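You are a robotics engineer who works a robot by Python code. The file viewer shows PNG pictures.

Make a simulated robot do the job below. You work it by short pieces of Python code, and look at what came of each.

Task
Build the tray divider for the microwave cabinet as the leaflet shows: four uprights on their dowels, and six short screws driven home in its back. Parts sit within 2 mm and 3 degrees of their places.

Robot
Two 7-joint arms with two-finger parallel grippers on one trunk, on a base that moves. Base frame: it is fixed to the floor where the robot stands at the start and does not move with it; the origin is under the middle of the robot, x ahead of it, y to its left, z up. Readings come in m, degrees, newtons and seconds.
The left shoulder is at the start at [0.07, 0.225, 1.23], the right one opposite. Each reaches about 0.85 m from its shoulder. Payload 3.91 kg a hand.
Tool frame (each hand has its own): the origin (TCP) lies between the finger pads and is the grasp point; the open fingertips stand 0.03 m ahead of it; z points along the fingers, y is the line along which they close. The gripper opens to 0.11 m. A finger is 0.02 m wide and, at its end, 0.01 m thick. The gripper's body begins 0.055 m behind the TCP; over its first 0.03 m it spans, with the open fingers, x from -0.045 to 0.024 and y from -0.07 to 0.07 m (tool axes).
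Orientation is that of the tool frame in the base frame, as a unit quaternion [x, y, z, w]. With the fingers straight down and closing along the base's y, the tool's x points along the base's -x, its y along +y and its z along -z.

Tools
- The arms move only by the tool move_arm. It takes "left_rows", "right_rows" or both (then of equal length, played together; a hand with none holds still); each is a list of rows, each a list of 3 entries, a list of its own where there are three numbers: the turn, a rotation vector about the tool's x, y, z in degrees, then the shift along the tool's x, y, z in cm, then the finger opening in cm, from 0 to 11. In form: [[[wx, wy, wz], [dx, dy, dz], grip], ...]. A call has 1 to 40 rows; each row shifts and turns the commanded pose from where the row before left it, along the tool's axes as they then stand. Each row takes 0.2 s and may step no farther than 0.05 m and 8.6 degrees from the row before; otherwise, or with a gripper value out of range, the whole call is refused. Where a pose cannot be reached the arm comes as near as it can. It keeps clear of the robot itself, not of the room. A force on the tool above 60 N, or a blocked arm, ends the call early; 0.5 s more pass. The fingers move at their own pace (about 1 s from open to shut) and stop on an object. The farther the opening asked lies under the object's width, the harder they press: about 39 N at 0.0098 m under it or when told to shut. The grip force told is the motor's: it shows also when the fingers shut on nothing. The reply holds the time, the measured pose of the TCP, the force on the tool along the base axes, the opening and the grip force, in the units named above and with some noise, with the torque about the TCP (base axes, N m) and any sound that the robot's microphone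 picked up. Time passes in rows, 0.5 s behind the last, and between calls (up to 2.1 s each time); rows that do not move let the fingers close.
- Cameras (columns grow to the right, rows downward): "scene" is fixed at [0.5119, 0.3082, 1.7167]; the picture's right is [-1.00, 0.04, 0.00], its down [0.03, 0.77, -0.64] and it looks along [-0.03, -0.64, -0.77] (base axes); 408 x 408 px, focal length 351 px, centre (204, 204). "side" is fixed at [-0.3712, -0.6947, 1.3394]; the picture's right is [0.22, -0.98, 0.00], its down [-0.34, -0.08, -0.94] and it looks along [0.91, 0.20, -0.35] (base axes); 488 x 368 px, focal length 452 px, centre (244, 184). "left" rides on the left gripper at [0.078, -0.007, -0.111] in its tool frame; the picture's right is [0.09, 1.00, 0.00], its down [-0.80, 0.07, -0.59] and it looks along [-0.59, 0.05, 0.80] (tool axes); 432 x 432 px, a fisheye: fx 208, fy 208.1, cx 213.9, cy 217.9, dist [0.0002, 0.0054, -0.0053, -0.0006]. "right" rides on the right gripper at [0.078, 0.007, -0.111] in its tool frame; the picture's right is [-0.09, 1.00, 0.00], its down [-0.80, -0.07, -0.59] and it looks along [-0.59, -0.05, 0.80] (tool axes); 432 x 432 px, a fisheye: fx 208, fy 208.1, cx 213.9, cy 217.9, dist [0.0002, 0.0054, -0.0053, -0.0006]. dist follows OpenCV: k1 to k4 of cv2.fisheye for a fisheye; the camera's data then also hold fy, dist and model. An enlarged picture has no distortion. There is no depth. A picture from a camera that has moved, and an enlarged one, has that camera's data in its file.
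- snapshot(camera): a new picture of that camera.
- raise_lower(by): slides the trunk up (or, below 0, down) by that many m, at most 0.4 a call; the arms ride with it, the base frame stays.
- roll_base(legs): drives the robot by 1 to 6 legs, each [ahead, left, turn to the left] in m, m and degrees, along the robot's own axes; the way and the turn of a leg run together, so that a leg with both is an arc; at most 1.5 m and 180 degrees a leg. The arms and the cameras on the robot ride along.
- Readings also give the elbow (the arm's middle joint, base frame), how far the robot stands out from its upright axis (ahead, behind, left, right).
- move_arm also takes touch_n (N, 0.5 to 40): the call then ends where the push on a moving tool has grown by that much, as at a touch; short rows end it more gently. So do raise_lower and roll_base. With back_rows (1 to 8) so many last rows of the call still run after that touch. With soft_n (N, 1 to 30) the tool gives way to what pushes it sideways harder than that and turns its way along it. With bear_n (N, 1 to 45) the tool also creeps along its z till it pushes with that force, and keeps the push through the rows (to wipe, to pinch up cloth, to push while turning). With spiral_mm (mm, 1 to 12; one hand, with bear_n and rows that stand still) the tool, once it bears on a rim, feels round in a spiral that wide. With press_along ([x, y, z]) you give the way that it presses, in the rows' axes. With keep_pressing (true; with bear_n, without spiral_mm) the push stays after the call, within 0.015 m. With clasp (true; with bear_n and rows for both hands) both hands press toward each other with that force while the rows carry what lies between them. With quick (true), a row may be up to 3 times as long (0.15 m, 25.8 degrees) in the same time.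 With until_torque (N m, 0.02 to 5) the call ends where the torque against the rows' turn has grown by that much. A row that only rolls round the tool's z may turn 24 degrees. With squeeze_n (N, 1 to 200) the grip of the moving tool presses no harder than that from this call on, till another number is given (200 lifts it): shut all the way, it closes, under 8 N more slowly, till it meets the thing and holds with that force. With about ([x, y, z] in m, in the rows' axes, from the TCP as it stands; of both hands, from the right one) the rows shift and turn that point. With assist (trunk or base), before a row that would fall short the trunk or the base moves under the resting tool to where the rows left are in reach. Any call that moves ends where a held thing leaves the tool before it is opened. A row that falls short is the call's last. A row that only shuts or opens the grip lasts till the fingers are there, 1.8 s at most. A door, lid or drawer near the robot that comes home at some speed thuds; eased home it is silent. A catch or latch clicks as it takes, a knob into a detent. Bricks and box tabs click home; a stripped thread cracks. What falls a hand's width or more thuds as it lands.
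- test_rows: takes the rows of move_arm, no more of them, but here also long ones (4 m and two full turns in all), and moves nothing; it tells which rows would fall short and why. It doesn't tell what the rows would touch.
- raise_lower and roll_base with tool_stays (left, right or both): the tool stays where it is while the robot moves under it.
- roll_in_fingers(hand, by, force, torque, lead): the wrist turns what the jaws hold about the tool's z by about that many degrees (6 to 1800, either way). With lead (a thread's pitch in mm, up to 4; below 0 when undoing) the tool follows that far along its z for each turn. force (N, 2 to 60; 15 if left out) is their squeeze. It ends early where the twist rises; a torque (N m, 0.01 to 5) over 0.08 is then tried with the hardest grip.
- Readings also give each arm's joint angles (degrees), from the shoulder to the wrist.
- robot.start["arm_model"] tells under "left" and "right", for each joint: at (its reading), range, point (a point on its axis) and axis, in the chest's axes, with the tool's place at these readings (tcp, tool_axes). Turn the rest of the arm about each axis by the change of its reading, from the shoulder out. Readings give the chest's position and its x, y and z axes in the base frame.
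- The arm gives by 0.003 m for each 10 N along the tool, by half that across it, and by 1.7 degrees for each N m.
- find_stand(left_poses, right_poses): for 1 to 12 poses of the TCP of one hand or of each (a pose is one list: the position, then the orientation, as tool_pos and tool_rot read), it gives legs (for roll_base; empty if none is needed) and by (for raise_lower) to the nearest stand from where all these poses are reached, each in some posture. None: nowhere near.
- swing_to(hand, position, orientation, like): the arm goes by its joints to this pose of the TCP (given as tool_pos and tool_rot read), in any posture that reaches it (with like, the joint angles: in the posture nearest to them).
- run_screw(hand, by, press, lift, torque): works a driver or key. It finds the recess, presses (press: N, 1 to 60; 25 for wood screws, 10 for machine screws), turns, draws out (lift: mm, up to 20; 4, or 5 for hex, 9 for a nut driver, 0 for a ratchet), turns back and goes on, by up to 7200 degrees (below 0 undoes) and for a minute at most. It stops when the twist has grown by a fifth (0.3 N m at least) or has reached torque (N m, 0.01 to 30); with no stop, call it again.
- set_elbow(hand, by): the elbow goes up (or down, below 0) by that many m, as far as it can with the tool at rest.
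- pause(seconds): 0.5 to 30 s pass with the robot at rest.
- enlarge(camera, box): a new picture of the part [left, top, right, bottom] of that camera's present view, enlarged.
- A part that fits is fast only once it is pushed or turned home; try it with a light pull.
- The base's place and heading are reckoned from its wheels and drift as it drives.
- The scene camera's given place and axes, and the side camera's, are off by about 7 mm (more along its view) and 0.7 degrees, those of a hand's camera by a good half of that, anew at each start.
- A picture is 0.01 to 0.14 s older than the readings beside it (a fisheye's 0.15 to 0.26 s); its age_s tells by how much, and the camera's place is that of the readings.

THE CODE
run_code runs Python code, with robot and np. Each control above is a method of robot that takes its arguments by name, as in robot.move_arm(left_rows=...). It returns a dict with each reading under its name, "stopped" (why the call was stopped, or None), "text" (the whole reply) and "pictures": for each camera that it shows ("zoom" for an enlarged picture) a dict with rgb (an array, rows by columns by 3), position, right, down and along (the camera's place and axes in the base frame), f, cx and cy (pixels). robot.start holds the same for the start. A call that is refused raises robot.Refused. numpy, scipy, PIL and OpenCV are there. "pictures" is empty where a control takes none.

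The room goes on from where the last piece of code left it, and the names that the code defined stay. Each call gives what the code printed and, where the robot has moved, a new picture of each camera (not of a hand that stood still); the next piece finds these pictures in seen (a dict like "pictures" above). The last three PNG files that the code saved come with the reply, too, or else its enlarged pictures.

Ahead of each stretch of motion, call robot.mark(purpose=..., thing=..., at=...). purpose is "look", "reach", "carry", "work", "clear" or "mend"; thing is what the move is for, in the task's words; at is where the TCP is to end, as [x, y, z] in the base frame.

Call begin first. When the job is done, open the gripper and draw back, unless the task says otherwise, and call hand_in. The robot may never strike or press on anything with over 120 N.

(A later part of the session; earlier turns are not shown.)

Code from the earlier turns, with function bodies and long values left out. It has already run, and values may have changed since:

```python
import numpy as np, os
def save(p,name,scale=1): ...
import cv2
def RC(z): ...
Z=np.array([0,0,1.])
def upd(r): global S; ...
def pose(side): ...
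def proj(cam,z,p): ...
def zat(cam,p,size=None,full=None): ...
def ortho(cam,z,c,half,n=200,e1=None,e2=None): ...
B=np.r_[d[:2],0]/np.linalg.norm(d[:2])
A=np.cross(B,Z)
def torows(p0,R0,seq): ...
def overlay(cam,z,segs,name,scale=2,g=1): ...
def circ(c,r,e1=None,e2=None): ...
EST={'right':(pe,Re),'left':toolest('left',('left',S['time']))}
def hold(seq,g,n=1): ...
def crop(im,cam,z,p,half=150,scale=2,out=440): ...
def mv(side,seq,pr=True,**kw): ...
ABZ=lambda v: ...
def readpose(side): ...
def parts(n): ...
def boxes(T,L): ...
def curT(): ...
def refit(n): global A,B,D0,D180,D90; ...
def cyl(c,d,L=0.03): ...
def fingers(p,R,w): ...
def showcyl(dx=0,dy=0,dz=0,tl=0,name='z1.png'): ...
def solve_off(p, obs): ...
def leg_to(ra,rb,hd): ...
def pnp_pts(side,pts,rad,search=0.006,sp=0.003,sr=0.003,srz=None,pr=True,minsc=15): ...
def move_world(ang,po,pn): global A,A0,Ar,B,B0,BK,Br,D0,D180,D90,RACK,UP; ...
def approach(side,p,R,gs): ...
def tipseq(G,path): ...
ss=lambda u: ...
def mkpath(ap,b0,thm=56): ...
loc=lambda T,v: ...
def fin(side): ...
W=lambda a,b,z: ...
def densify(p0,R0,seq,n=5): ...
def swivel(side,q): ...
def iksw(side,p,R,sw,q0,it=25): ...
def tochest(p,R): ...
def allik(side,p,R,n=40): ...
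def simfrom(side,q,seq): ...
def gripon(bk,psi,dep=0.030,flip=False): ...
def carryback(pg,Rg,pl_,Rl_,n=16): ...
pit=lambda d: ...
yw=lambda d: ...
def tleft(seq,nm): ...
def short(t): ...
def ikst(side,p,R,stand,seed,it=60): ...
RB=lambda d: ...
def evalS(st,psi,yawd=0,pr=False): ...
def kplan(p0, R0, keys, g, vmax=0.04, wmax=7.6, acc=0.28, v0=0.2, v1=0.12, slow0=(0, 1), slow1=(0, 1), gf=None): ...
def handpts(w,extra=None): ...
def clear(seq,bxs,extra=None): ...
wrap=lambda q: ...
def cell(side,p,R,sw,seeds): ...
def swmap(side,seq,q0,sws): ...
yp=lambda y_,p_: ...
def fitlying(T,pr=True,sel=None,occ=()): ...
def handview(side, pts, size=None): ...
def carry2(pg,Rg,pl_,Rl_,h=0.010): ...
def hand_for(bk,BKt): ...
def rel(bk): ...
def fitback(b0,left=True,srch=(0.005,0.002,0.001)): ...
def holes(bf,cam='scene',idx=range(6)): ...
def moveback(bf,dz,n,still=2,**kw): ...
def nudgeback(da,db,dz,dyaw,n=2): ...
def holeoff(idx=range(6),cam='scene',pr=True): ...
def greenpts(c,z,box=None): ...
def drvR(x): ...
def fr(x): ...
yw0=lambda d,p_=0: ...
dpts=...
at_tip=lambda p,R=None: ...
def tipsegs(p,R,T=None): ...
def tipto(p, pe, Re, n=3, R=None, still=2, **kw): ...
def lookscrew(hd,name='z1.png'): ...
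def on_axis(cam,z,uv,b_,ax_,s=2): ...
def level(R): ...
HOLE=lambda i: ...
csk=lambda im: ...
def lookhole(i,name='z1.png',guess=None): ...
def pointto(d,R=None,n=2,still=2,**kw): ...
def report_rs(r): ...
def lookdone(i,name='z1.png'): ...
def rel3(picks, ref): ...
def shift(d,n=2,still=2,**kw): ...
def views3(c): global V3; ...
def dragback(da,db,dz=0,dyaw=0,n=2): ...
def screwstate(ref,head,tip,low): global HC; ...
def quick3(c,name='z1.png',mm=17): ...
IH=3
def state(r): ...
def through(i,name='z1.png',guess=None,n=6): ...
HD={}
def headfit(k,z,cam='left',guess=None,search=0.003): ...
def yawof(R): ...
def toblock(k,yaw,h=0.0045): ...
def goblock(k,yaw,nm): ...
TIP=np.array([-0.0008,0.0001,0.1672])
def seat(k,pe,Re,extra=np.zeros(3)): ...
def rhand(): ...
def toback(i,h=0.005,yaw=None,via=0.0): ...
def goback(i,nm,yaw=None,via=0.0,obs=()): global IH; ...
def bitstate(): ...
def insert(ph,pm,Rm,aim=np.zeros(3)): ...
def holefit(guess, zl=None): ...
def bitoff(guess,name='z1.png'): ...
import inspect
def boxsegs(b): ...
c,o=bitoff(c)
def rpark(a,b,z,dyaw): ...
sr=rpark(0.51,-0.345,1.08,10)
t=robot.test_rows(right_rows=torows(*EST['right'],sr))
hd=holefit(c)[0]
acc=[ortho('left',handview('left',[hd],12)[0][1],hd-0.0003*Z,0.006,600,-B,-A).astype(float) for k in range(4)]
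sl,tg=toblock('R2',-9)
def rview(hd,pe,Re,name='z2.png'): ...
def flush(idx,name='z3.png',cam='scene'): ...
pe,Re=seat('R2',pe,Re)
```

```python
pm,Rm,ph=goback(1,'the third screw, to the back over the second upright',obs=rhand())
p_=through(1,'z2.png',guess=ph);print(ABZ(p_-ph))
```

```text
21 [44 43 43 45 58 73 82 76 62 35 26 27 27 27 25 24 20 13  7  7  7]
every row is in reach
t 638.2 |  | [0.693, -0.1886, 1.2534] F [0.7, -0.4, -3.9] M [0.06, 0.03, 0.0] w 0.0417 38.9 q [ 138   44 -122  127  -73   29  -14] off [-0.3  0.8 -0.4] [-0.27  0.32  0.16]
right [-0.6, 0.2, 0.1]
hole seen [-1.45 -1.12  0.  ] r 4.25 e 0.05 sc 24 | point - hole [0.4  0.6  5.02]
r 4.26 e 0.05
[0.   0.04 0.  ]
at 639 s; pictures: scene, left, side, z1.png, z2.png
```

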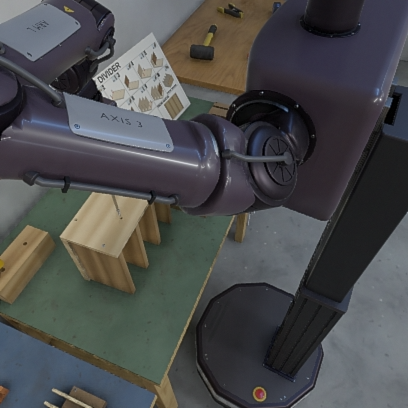

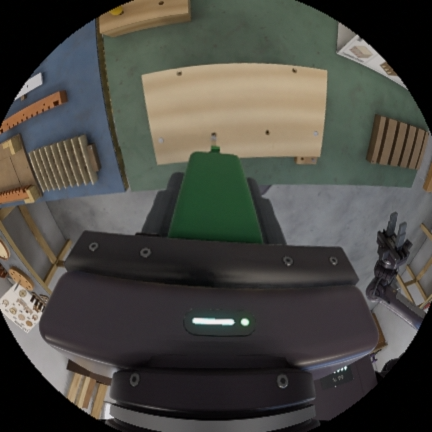

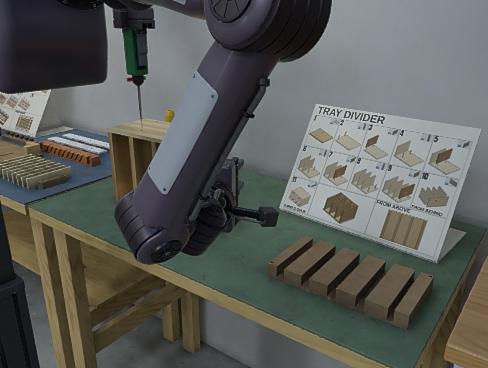

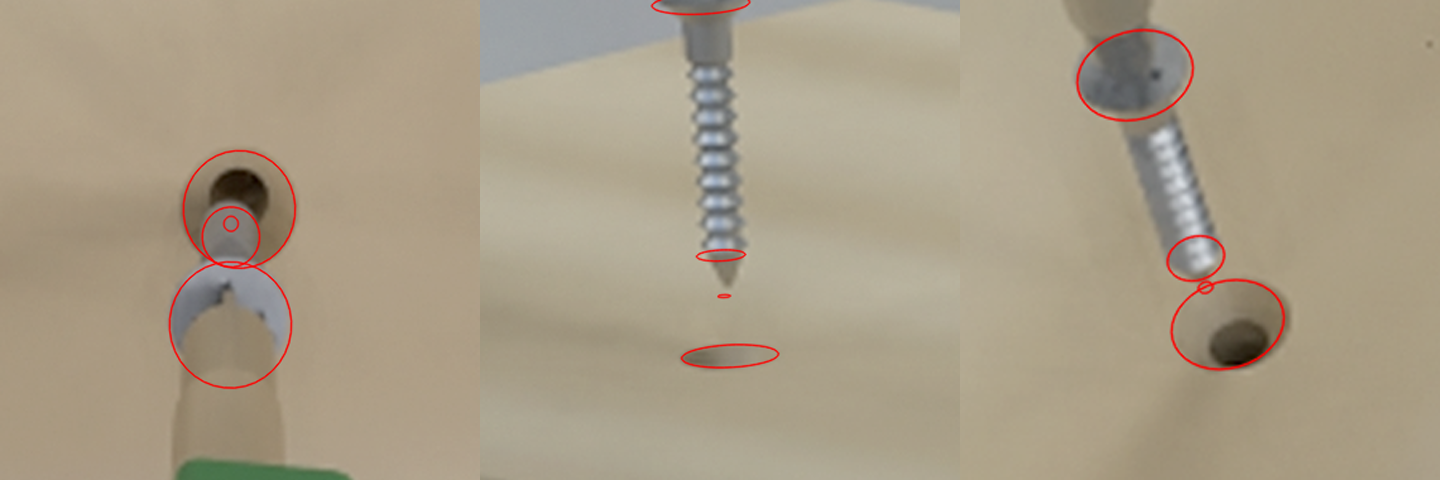

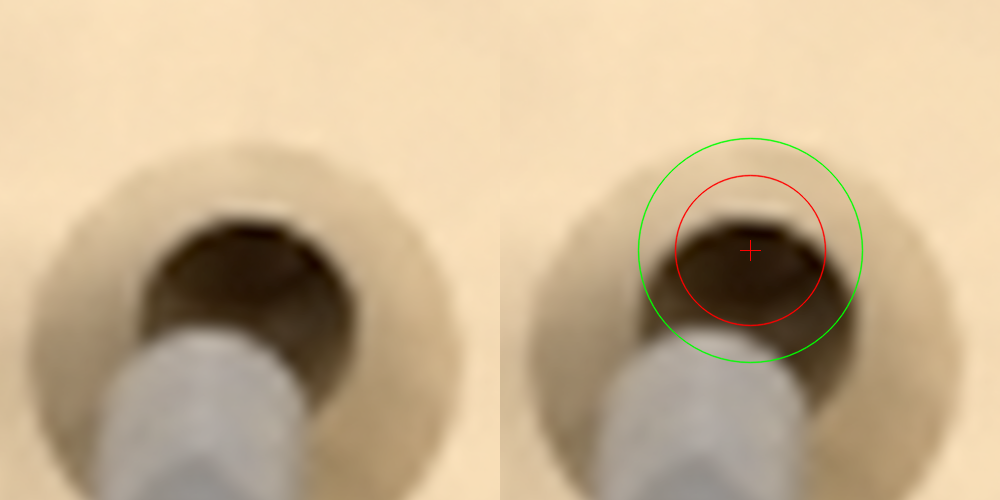

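```python
dz=insert(ph,pm,Rm,0.0002*B);c,o=bitoff(ph,'z2.png')
```

```text
t 641.6 | stopped in row 11 (left hand): the force on the tool changed | [0.6942, -0.1887, 1.2366] F [-1.7, 0.2, -2.7] M [-0.01, 0.1, -0.02] w 0.0417 38.6 q [ 135   44 -122  127  -71   26  -14] off [1.4 0.9 2.8] [-0.31  0.57  0.05]
bit [-0.32 -0.79 10.77] point [ -0.59  -0.99 -12.23]
hole fit [-1.63 -1.16  0.  ] e 0.04 bit - hole [ 1.31  0.36 10.77]
at 642 s; pictures: scene, left, side, z1.png, z2.png
```

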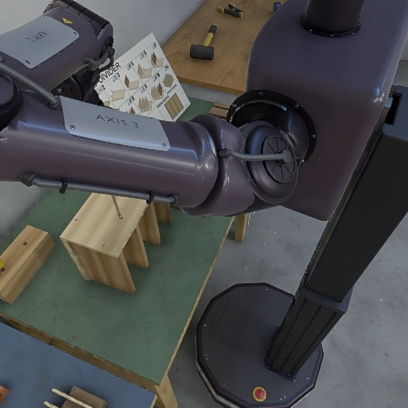

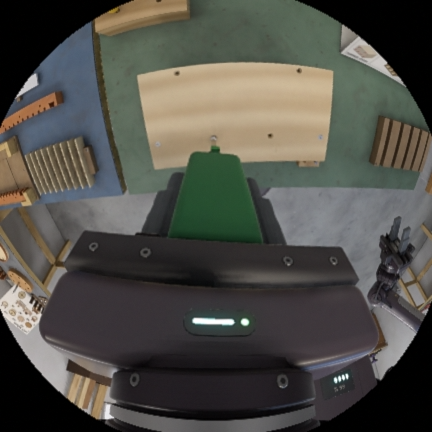

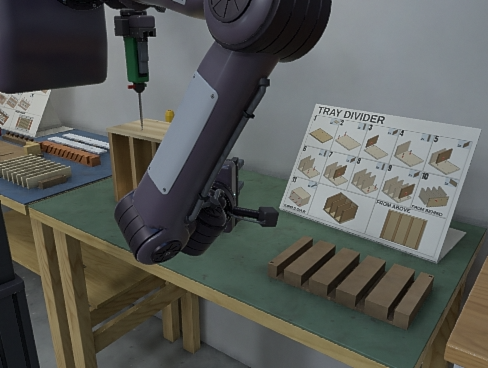

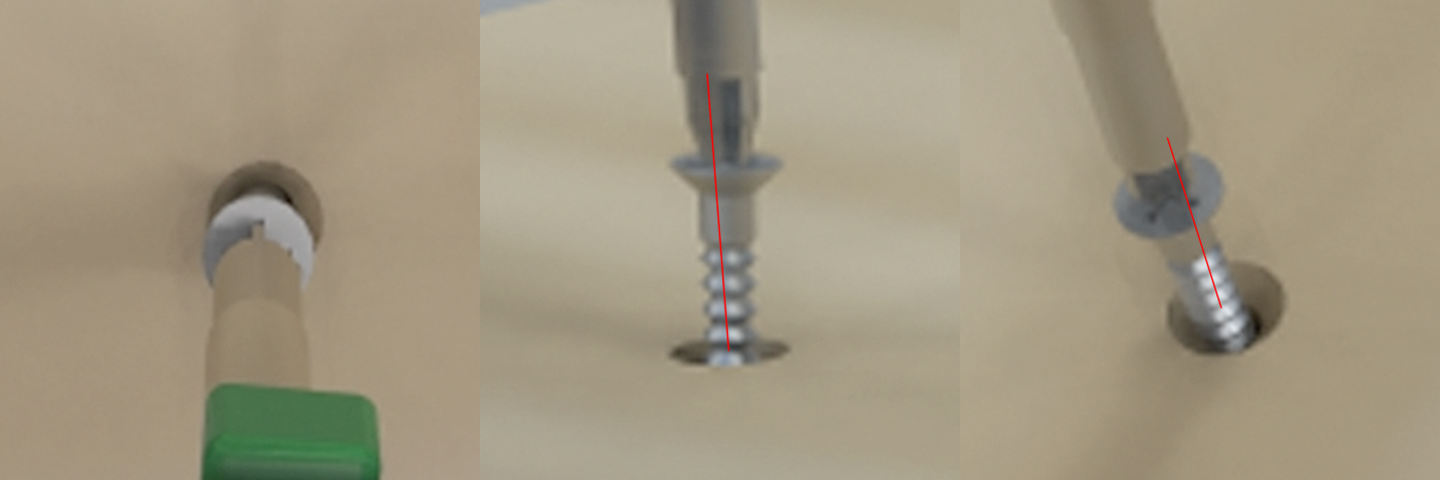

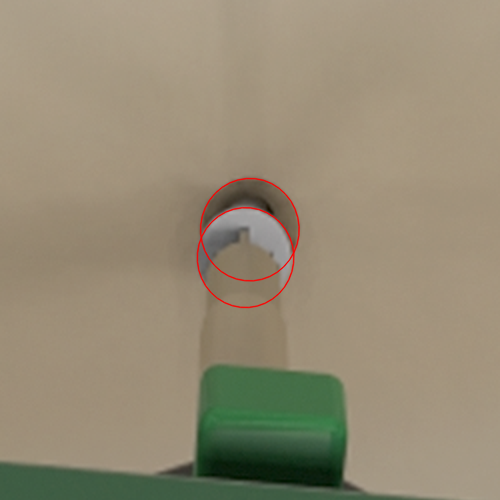

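```python
robot.mark(purpose='work',thing='the third screw, stood upright and started',at=(EST['left'][0]-0.0016*A-0.006*Z).tolist())
r=shift(-0.0016*A-0.0001*B-0.001*Z,n=3,still=3);state(r)
c,o=bitoff(c,'z2.png');quick3(HOLE(IH)+0.008*Z)
```

```text
t 643.0 |  | [0.6936, -0.1893, 1.2357] F [-0.2, 0.7, -1.2] M [-0.03, -0.02, -0.01] w 0.0417 38.6 q [ 135   44 -122  127  -71   26  -13] off [ 2.3 -0.2  0.2] [-0.27  0.32  0.16]
mean F [0.37, -0.33, -1.74] M [-0.03, -0.02, -0.01] bit [ 0.03 -0.65 10.26] cmd [-1.9  -0.51  9.75]
hole fit [-0.53 -0.9   0.  ] e 0.03 bit - hole [ 0.56  0.24 10.26]
at 643 s; pictures: scene, side, z2.png, z1.png
```

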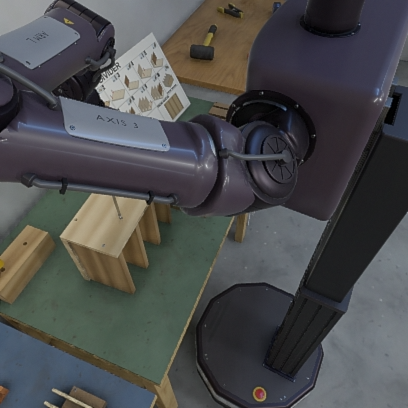

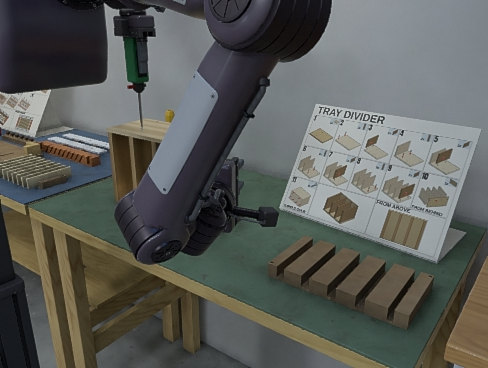

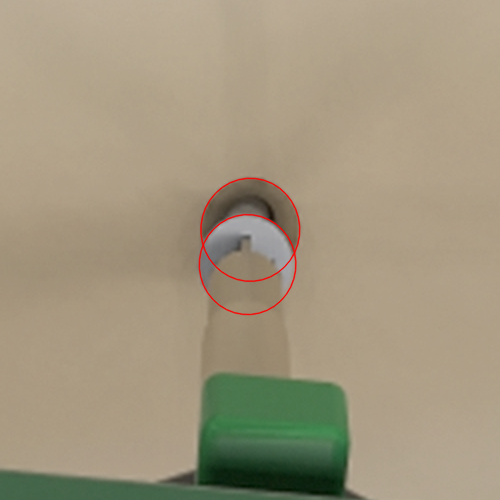

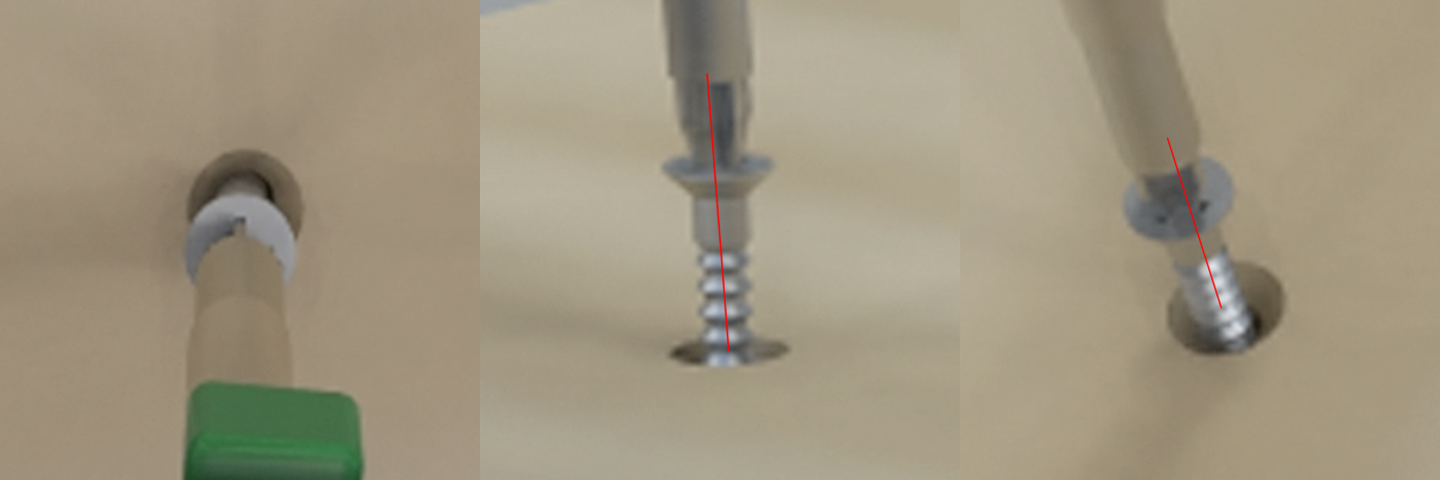

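```python
def leanview(i,name='z1.png',n=4):
    # upright pictures of the screw in the plane square to each camera, centred on the hole as that camera sees it
    ims=[];c0=HOLE(i)
    for cam in('side','scene'):
        acc=[zat(cam,c0+0.006*Z,size=20) for k in range(n)];z=dict(acc[0]);z['rgb']=np.mean([a['rgb'] for a in acc],0).astype(np.uint8)
        v=(c0-np.array(z['position']))*[1,1,0];v/=np.linalg.norm(v);e=np.cross(v,Z)
        im=ortho(cam,z,c0+0.005*Z,0.012,720,e,-Z);im=np.ascontiguousarray(im).astype(np.uint8)
        for x in range(-4,5,2): cv2.line(im,(360+30*x,0),(360+30*x,720),(255,0,0) if x==0 else (0,120,255),1)
        cv2.line(im,(0,510),(720,510),(255,0,0),1);ims.append(im);print(cam,'right =',ABZ(e/1000))
    save(np.hstack(ims),name)
leanview(1)
```

```text
side right = [ 0.75 -0.66  0.  ]
scene right = [-0.73 -0.68  0.  ]
at 643 s; pictures: z1.png
```

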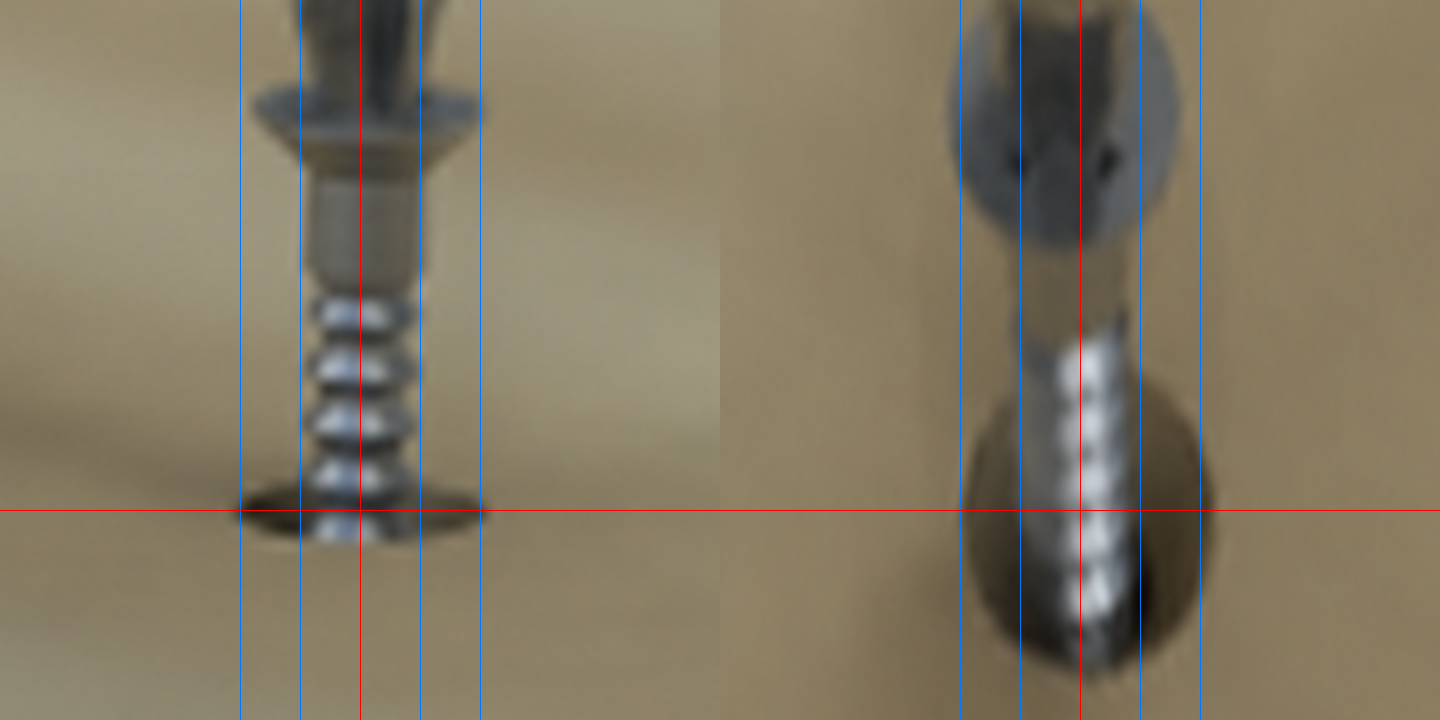

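```python
def bite(dl,dz=0.006):
    global c
    p0,R0=EST['left'];seq=[(p0+dl*s_-dz*t*Z,R0,0) for s_,t in ((0.6,0.1),(1,0.25),(1,0.5),(1,0.75),(1,1))]
    r=mv('left',hold(seq,0,4));EST['left']=seq[-1][:2]
    pm,Rm=pose('left');b=ABZ(pm+Rm@TIP-HOLE(IH));print('bit',b,r.get('left_mean force'),r['left_wrist_force'],r['left_moment']);return r,b
z0=bitstate()[2][2]*1000
r,b=bite(-0.0011*A-0.0001*B)
bit_ok=(z0-b[2]>1.4) and r['left_moment'][2]>0.04
print('bitten',bit_ok)
if bit_ok: r=shift((b[2]/1000+0.0058)*Z-Z*(EST['left'][0]+EST['left'][1]@TIP-HOLE(IH))[2],n=3,still=1)
else: r=shift(0.0045*Z,n=2,still=2)
state(r);leanview(1)
```

```text
t 644.9 |  | [0.6908, -0.1882, 1.2349] F [0.1, 0.5, 8.6] M [0.12, -0.05, 0.13] w 0.0417 38.8 q [ 135   44 -122  128  -71   25  -13] off [0.5 0.5 5.4] [-0.11  0.03  0.3 ]
bit [-2.66 -0.26  9.1 ] [0.55, 0.69, 10.16] [0.1, 0.5, 8.6] [0.12, -0.05, 0.13]
bitten False
t 646.1 |  | [0.691, -0.1882, 1.2345] F [0.8, 0.2, -4.6] M [0.06, -0.1, 0.0] w 0.0417 39.0 q [ 135   44 -122  128  -71   25  -13] off [0.7 0.5 0.5] [-0.19  0.17  0.05]
mean F [0.68, 0.19, -3.34] M [0.06, -0.1, 0.0] bit [-2.06 -0.55  8.04] cmd [-3.   -0.61  8.25]
side right = [ 0.75 -0.66  0.  ]
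scene right = [-0.73 -0.68  0.  ]
at 646 s; pictures: scene, side, z1.png
```

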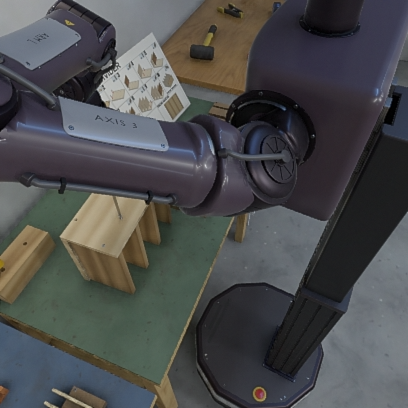

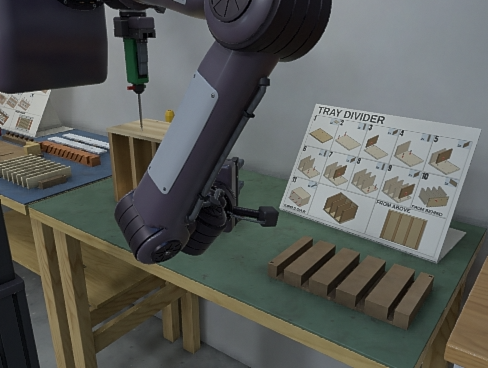

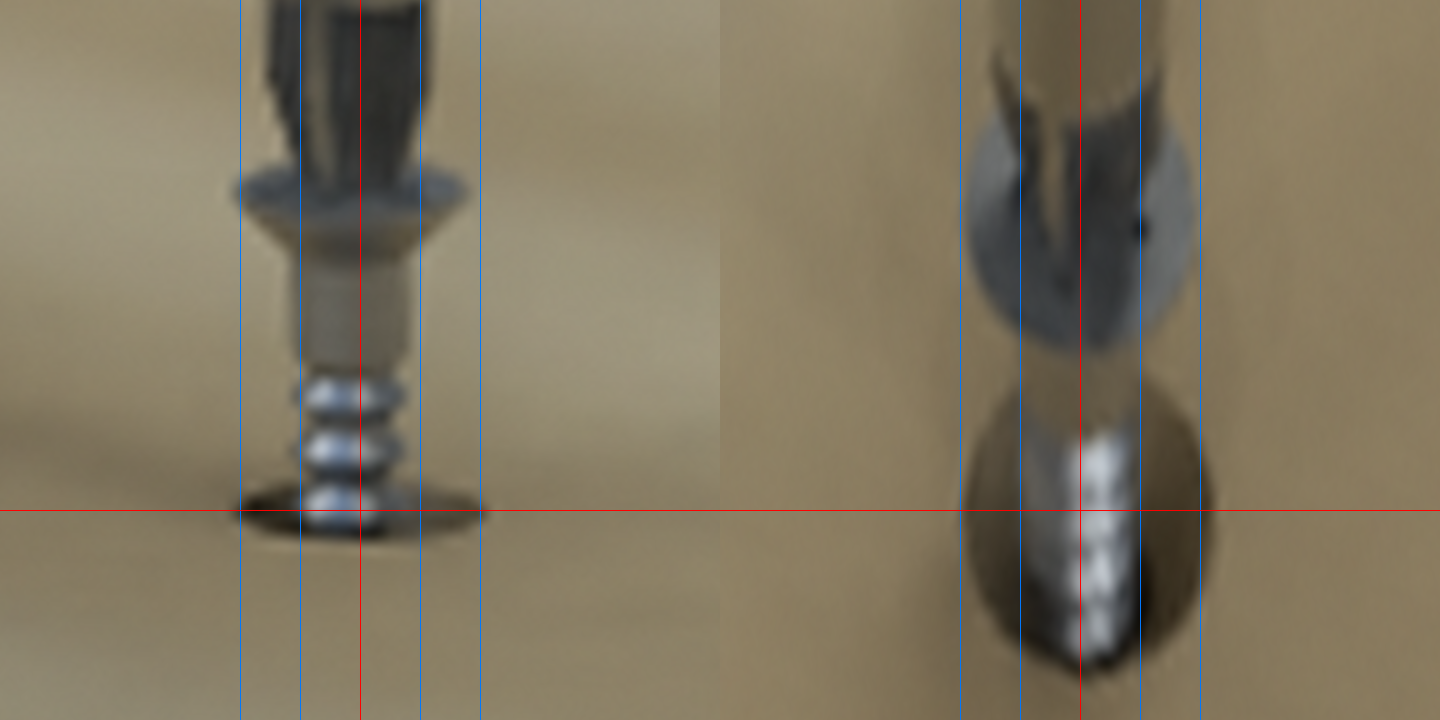

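```python
def drive(nm,dl=np.zeros(3)):
    robot.mark(purpose='work',thing=nm+', driven home',at=(HOLE(IH)-0.002*Z-EST['left'][1]@TIP).tolist())
    r=shift(0.0056*Z+dl,n=2,still=1);state(r)
    r=upd(robot.run_screw(hand='left',by=7200,press=25,lift=4));report_rs(r)
    EST['left']=readpose('left');print('bit',ABZ(bitstate()[2]),'yaw',yawof(EST['left'][1]));quick3(HOLE(IH)+0.004*Z)
    hd=holefit(ph)[0];acc=[ortho('left',handview('left',[hd],12)[0][1],hd-0.0003*Z,0.006,400,-B,-A).astype(float) for k in range(4)]
    save(np.mean(acc,0).astype(np.uint8),'z2.png')
drive('the third screw',0.0007*A)
```

```text
t 647.0 |  | [0.6934, -0.1886, 1.2402] F [0.6, 0.6, -3.6] M [0.0, 0.02, -0.02] w 0.0417 39.1 q [ 135   44 -122  127  -72   26  -14] off [2.5 0.4 0.6] [-0.23  0.43  0.16]
mean F None M [0.0, 0.02, -0.02] bit [-0.93 -1.05 14.55] cmd [-2.3  -0.61 13.85]
t 673.2 the driver has come to a stand: the screw is home, or wants a harder push F [1.0, -0.5, -3.4] M [-0.13, -0.24, -0.03] w 0.0417 q [ 132   43 -121  127  -72   23  -11] right F [0.4, -0.2, -0.5]
   > turned: 0.0
   > stopped: the driver has come to a stand: the screw is home, or wants a harder push
bit [-2.12 -0.07 -1.67] yaw -6.908380477377579
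at 673 s; pictures: scene, left, side, z1.png, z2.png
```

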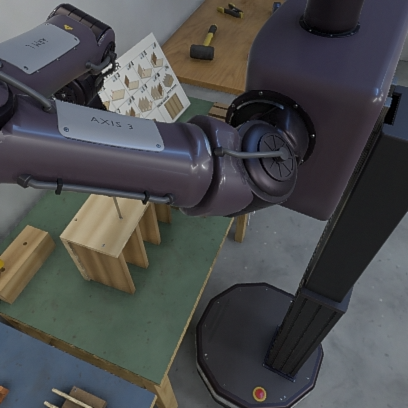

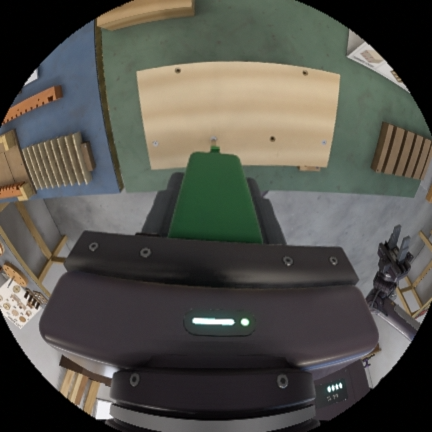

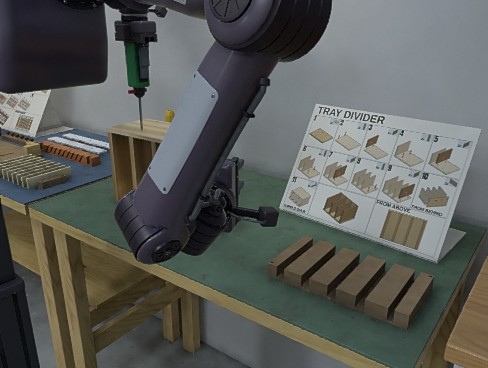

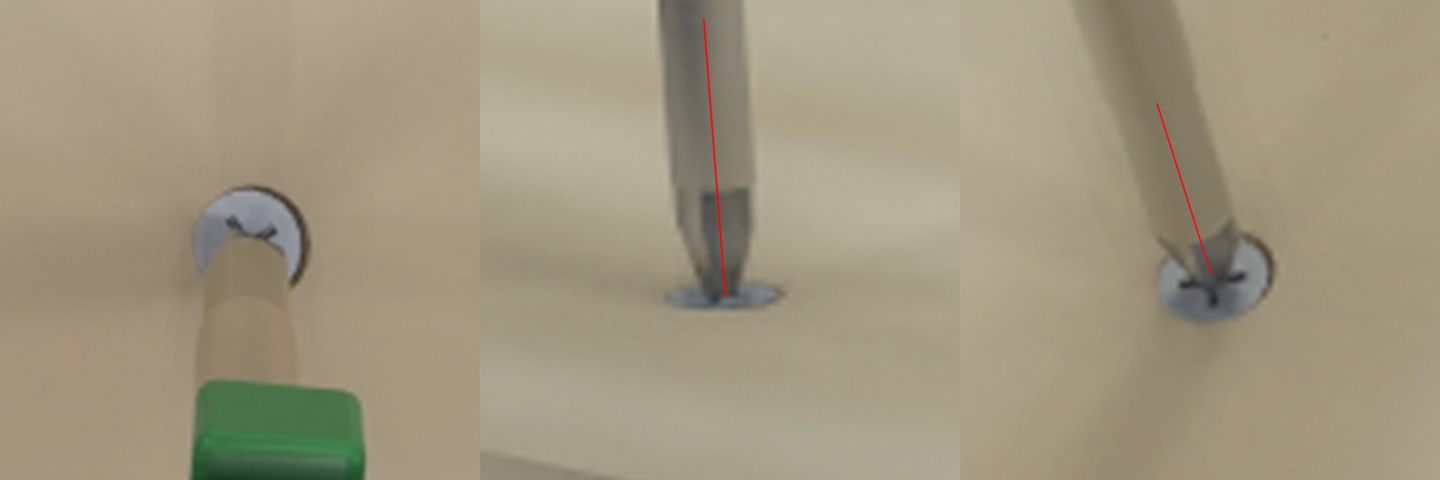

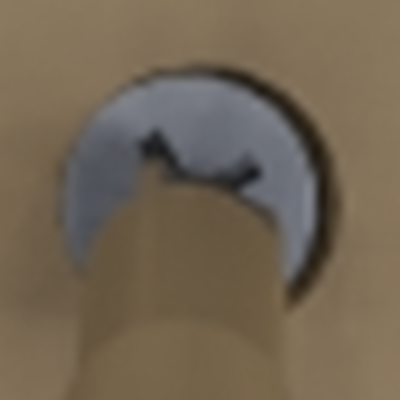

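```python
acc=[]
for k in('L1','R0','R1'):
    zs=[handview('right',[HD[k]],14)[0][1] for j in range(4)]
    acc.append(np.mean([ortho('right',z_,HD[k],0.007,300,-B,-A).astype(float) for z_ in zs],0))
save(np.clip(np.hstack(acc)*1.6,0,255).astype(np.uint8),'z3.png')
sl,tg=toblock('R1',-37);print(clear([(p,R,4.2) for p,R,g in sl],rhand(),dpts))
print(robot.test_rows(left_rows=torows(*EST['left'],sl))['text'])
```

```text
[424 425 409 380 346 312 279 246 213 181 157 147 137 124 118 117 116 116 116 116]
every row is in reach
at 673 s; pictures: scene, side, z3.png
```

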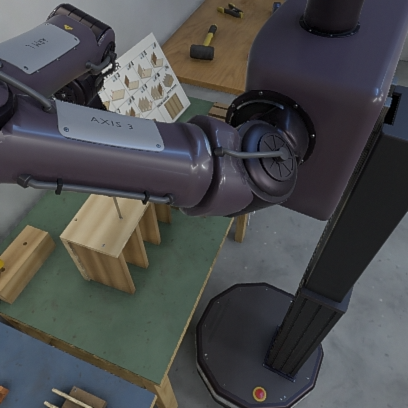

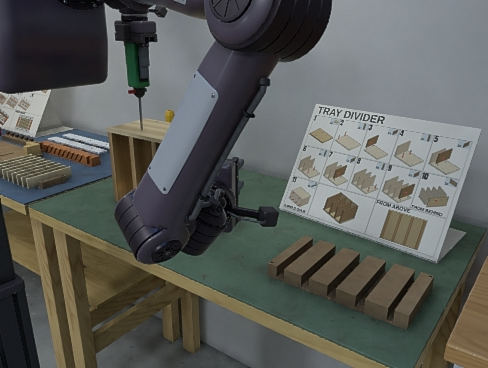

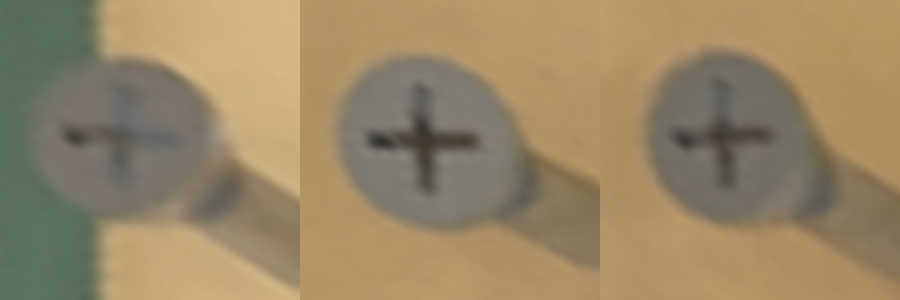

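```python
pe,Re=goblock('R1',-35,'the fourth screw, in the block');rview(HD['R1'],pe,Re)
```

```text
20 [ 5 16 22 21 21 21 24 32 59 87 98 87 72 59 57 57 57 54 54 54]
every row is in reach
t 678.1 |  | [0.5112, -0.3915, 1.0522] F [0.2, 0.1, -2.8] M [-0.01, 0.02, -0.05] w 0.0417 38.3 q [ 106  -13 -121  100  -54   10   -7] off [ 1.1 -0.3  0.7] [0.43 0.55 0.31]
pnp 7 turn [-0.01 -0.2   0.04] shift [ 0.28 -0.5   0.67] res 0.11
tip - head [0.66 0.66 6.14]
at 679 s; pictures: scene, left, side, z1.png, z2.png
```

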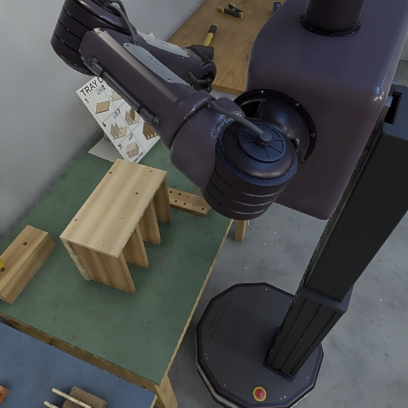

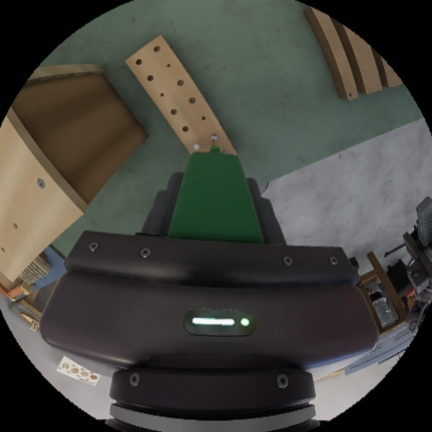

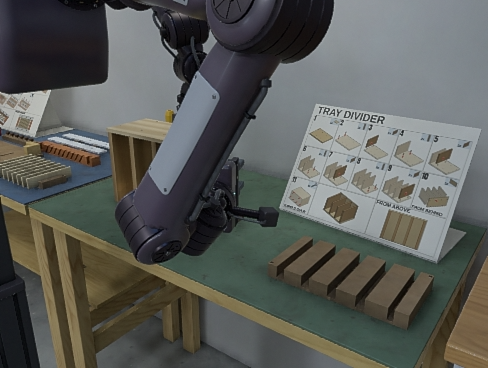

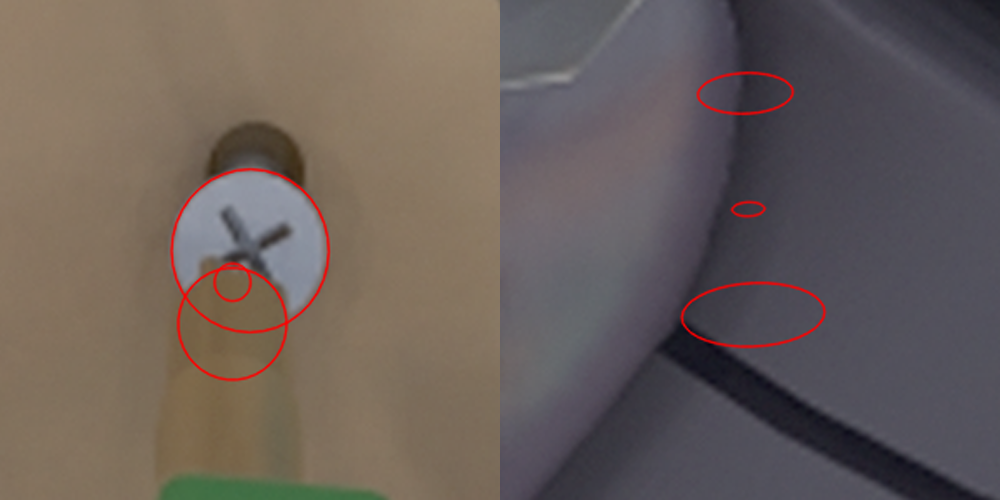

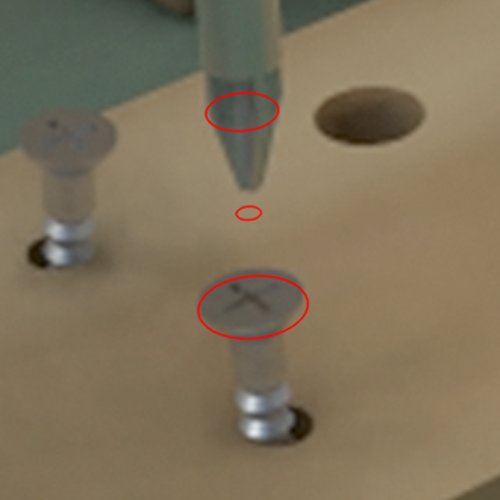

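```python
pe,Re=seat('R1',pe,Re,extra=-0.0003*Z);rview(HD['R1'],pe,Re)
```

```text
t 680.3 |  | [0.5096, -0.3941, 1.0444] F [0.6, -0.1, -3.7] M [-0.05, -0.06, -0.03] w 0.0417 38.9 q [ 104  -13 -122   99  -53    9   -7] off [ 0.  -2.4  2.5] [0.03 0.37 0.3 ]
[0.07, -0.37, -2.23]
pnp 7 turn [ 0.01 -0.19  0.03] shift [-0.04 -0.01 -0.72] res 0.12
tip - head [-0.57 -1.5  -3.34]
at 680 s; pictures: scene, left, side, z1.png, z2.png
```

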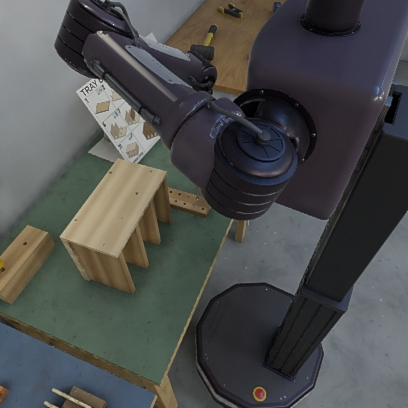

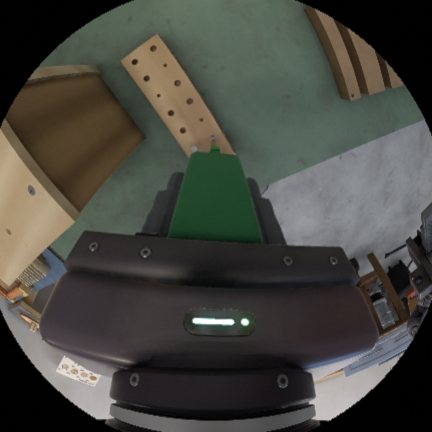

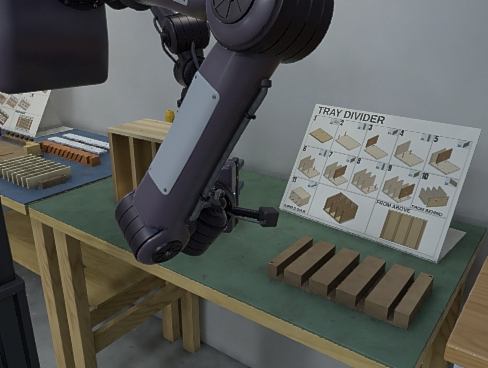

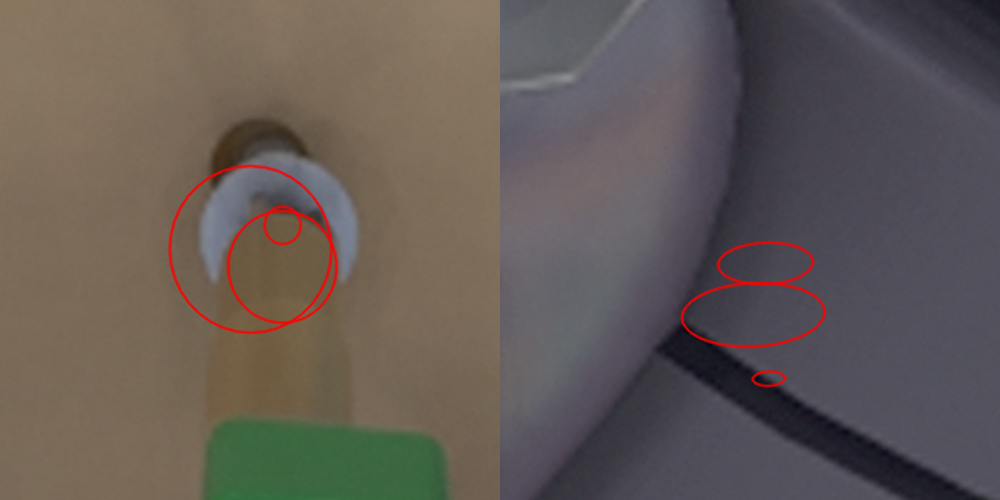

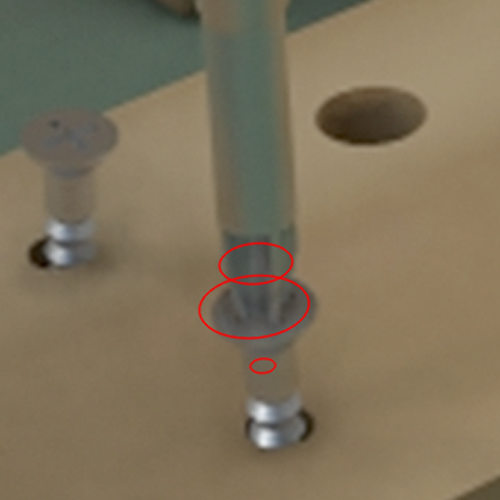

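```python
pm,Rm,ph=goback(2,'the fourth screw, to the back over the third upright',yaw=-20,obs=rhand())
p_=through(2,'z2.png',guess=ph);print(ABZ(p_-ph))
```

```text
19 [55 57 57 59 71 86 96 88 73 45 28 27 26 24 20 13  7  7  7]
every row is in reach
t 684.3 |  | [0.6631, -0.2649, 1.2541] F [-0.1, -0.2, -3.2] M [-0.02, 0.01, 0.02] w 0.0417 39.9 q [ 131   29 -114  119  -71   30  -16] off [ 1.2 -0.7  0.3] [ 0.38  0.34 -0.07]
right [-0.4, -0.5, 0.0]
hole seen [-1.52 -0.53  0.  ] r 4.04 e 0.11 sc 20 | point - hole [1.78 1.21 5.89]
r 4.22 e 0.05
[-0.11  0.25  0.  ]
at 685 s; pictures: scene, left, side, z1.png, z2.png
```

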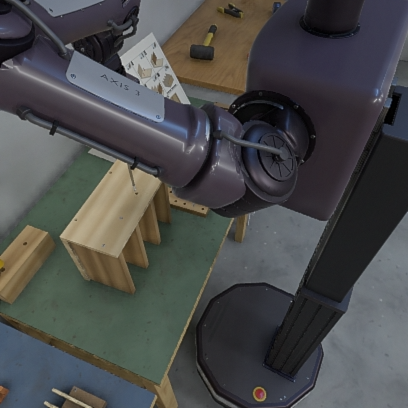

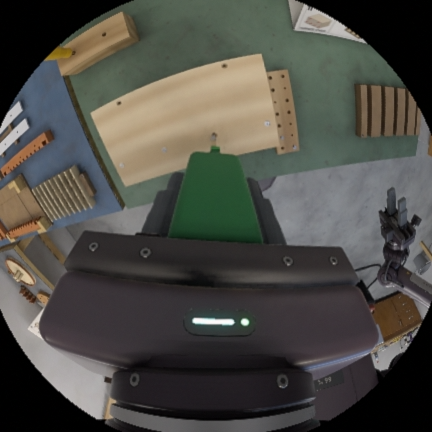

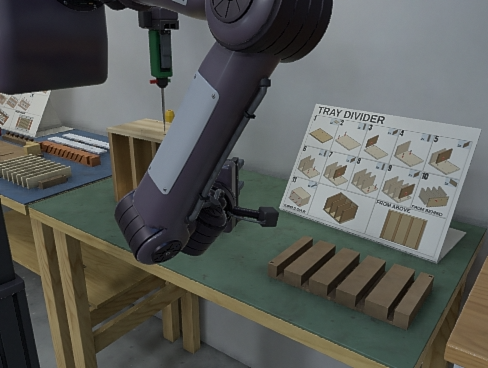

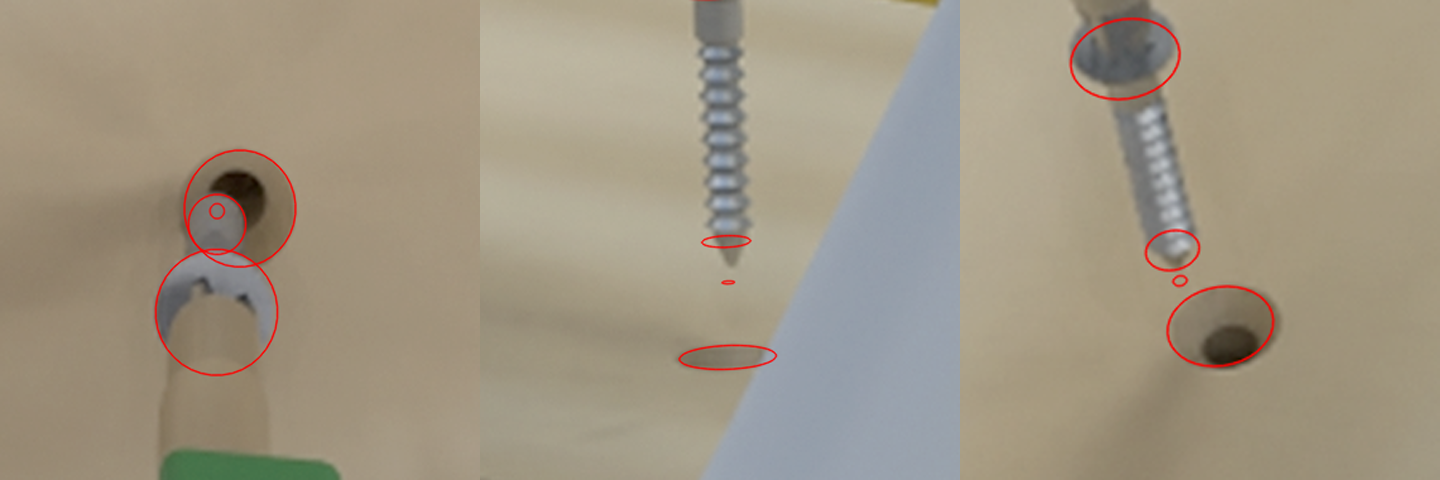

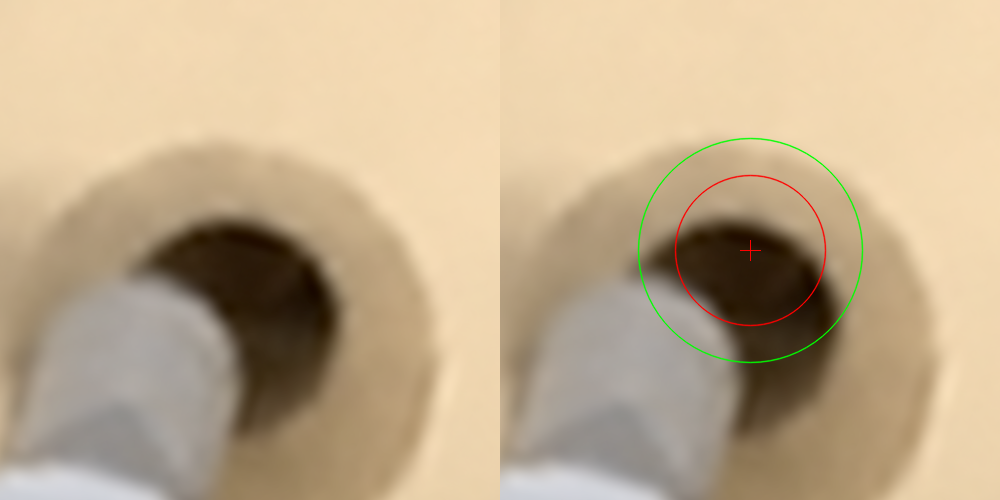

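```python
ph=p_;dz=insert(ph,pm,Rm,-0.0005*A+0.0003*B);c,o=bitoff(ph,'z2.png');leanview(2,'z3.png')
```

```text
t 687.7 | stopped in row 11 (left hand): the force on the tool changed | [0.66, -0.2655, 1.2362] F [0.4, -0.4, -1.2] M [-0.02, -0.01, -0.03] w 0.0417 38.7 q [ 129   28 -115  120  -69   27  -14] off [ 0.1 -1.4  3.2] [ 0.25  0.22 -0.05]
bit [-1.79 -0.7  10.66] point [ -2.07  -0.57 -12.34]
hole fit [-1.49 -0.16  0.  ] e 0.03 bit - hole [-0.29 -0.54 10.66]
side right = [ 0.72 -0.7   0.  ]
scene right = [-0.79 -0.61  0.  ]
at 688 s; pictures: scene, left, side, z1.png, z2.png, z3.png
```

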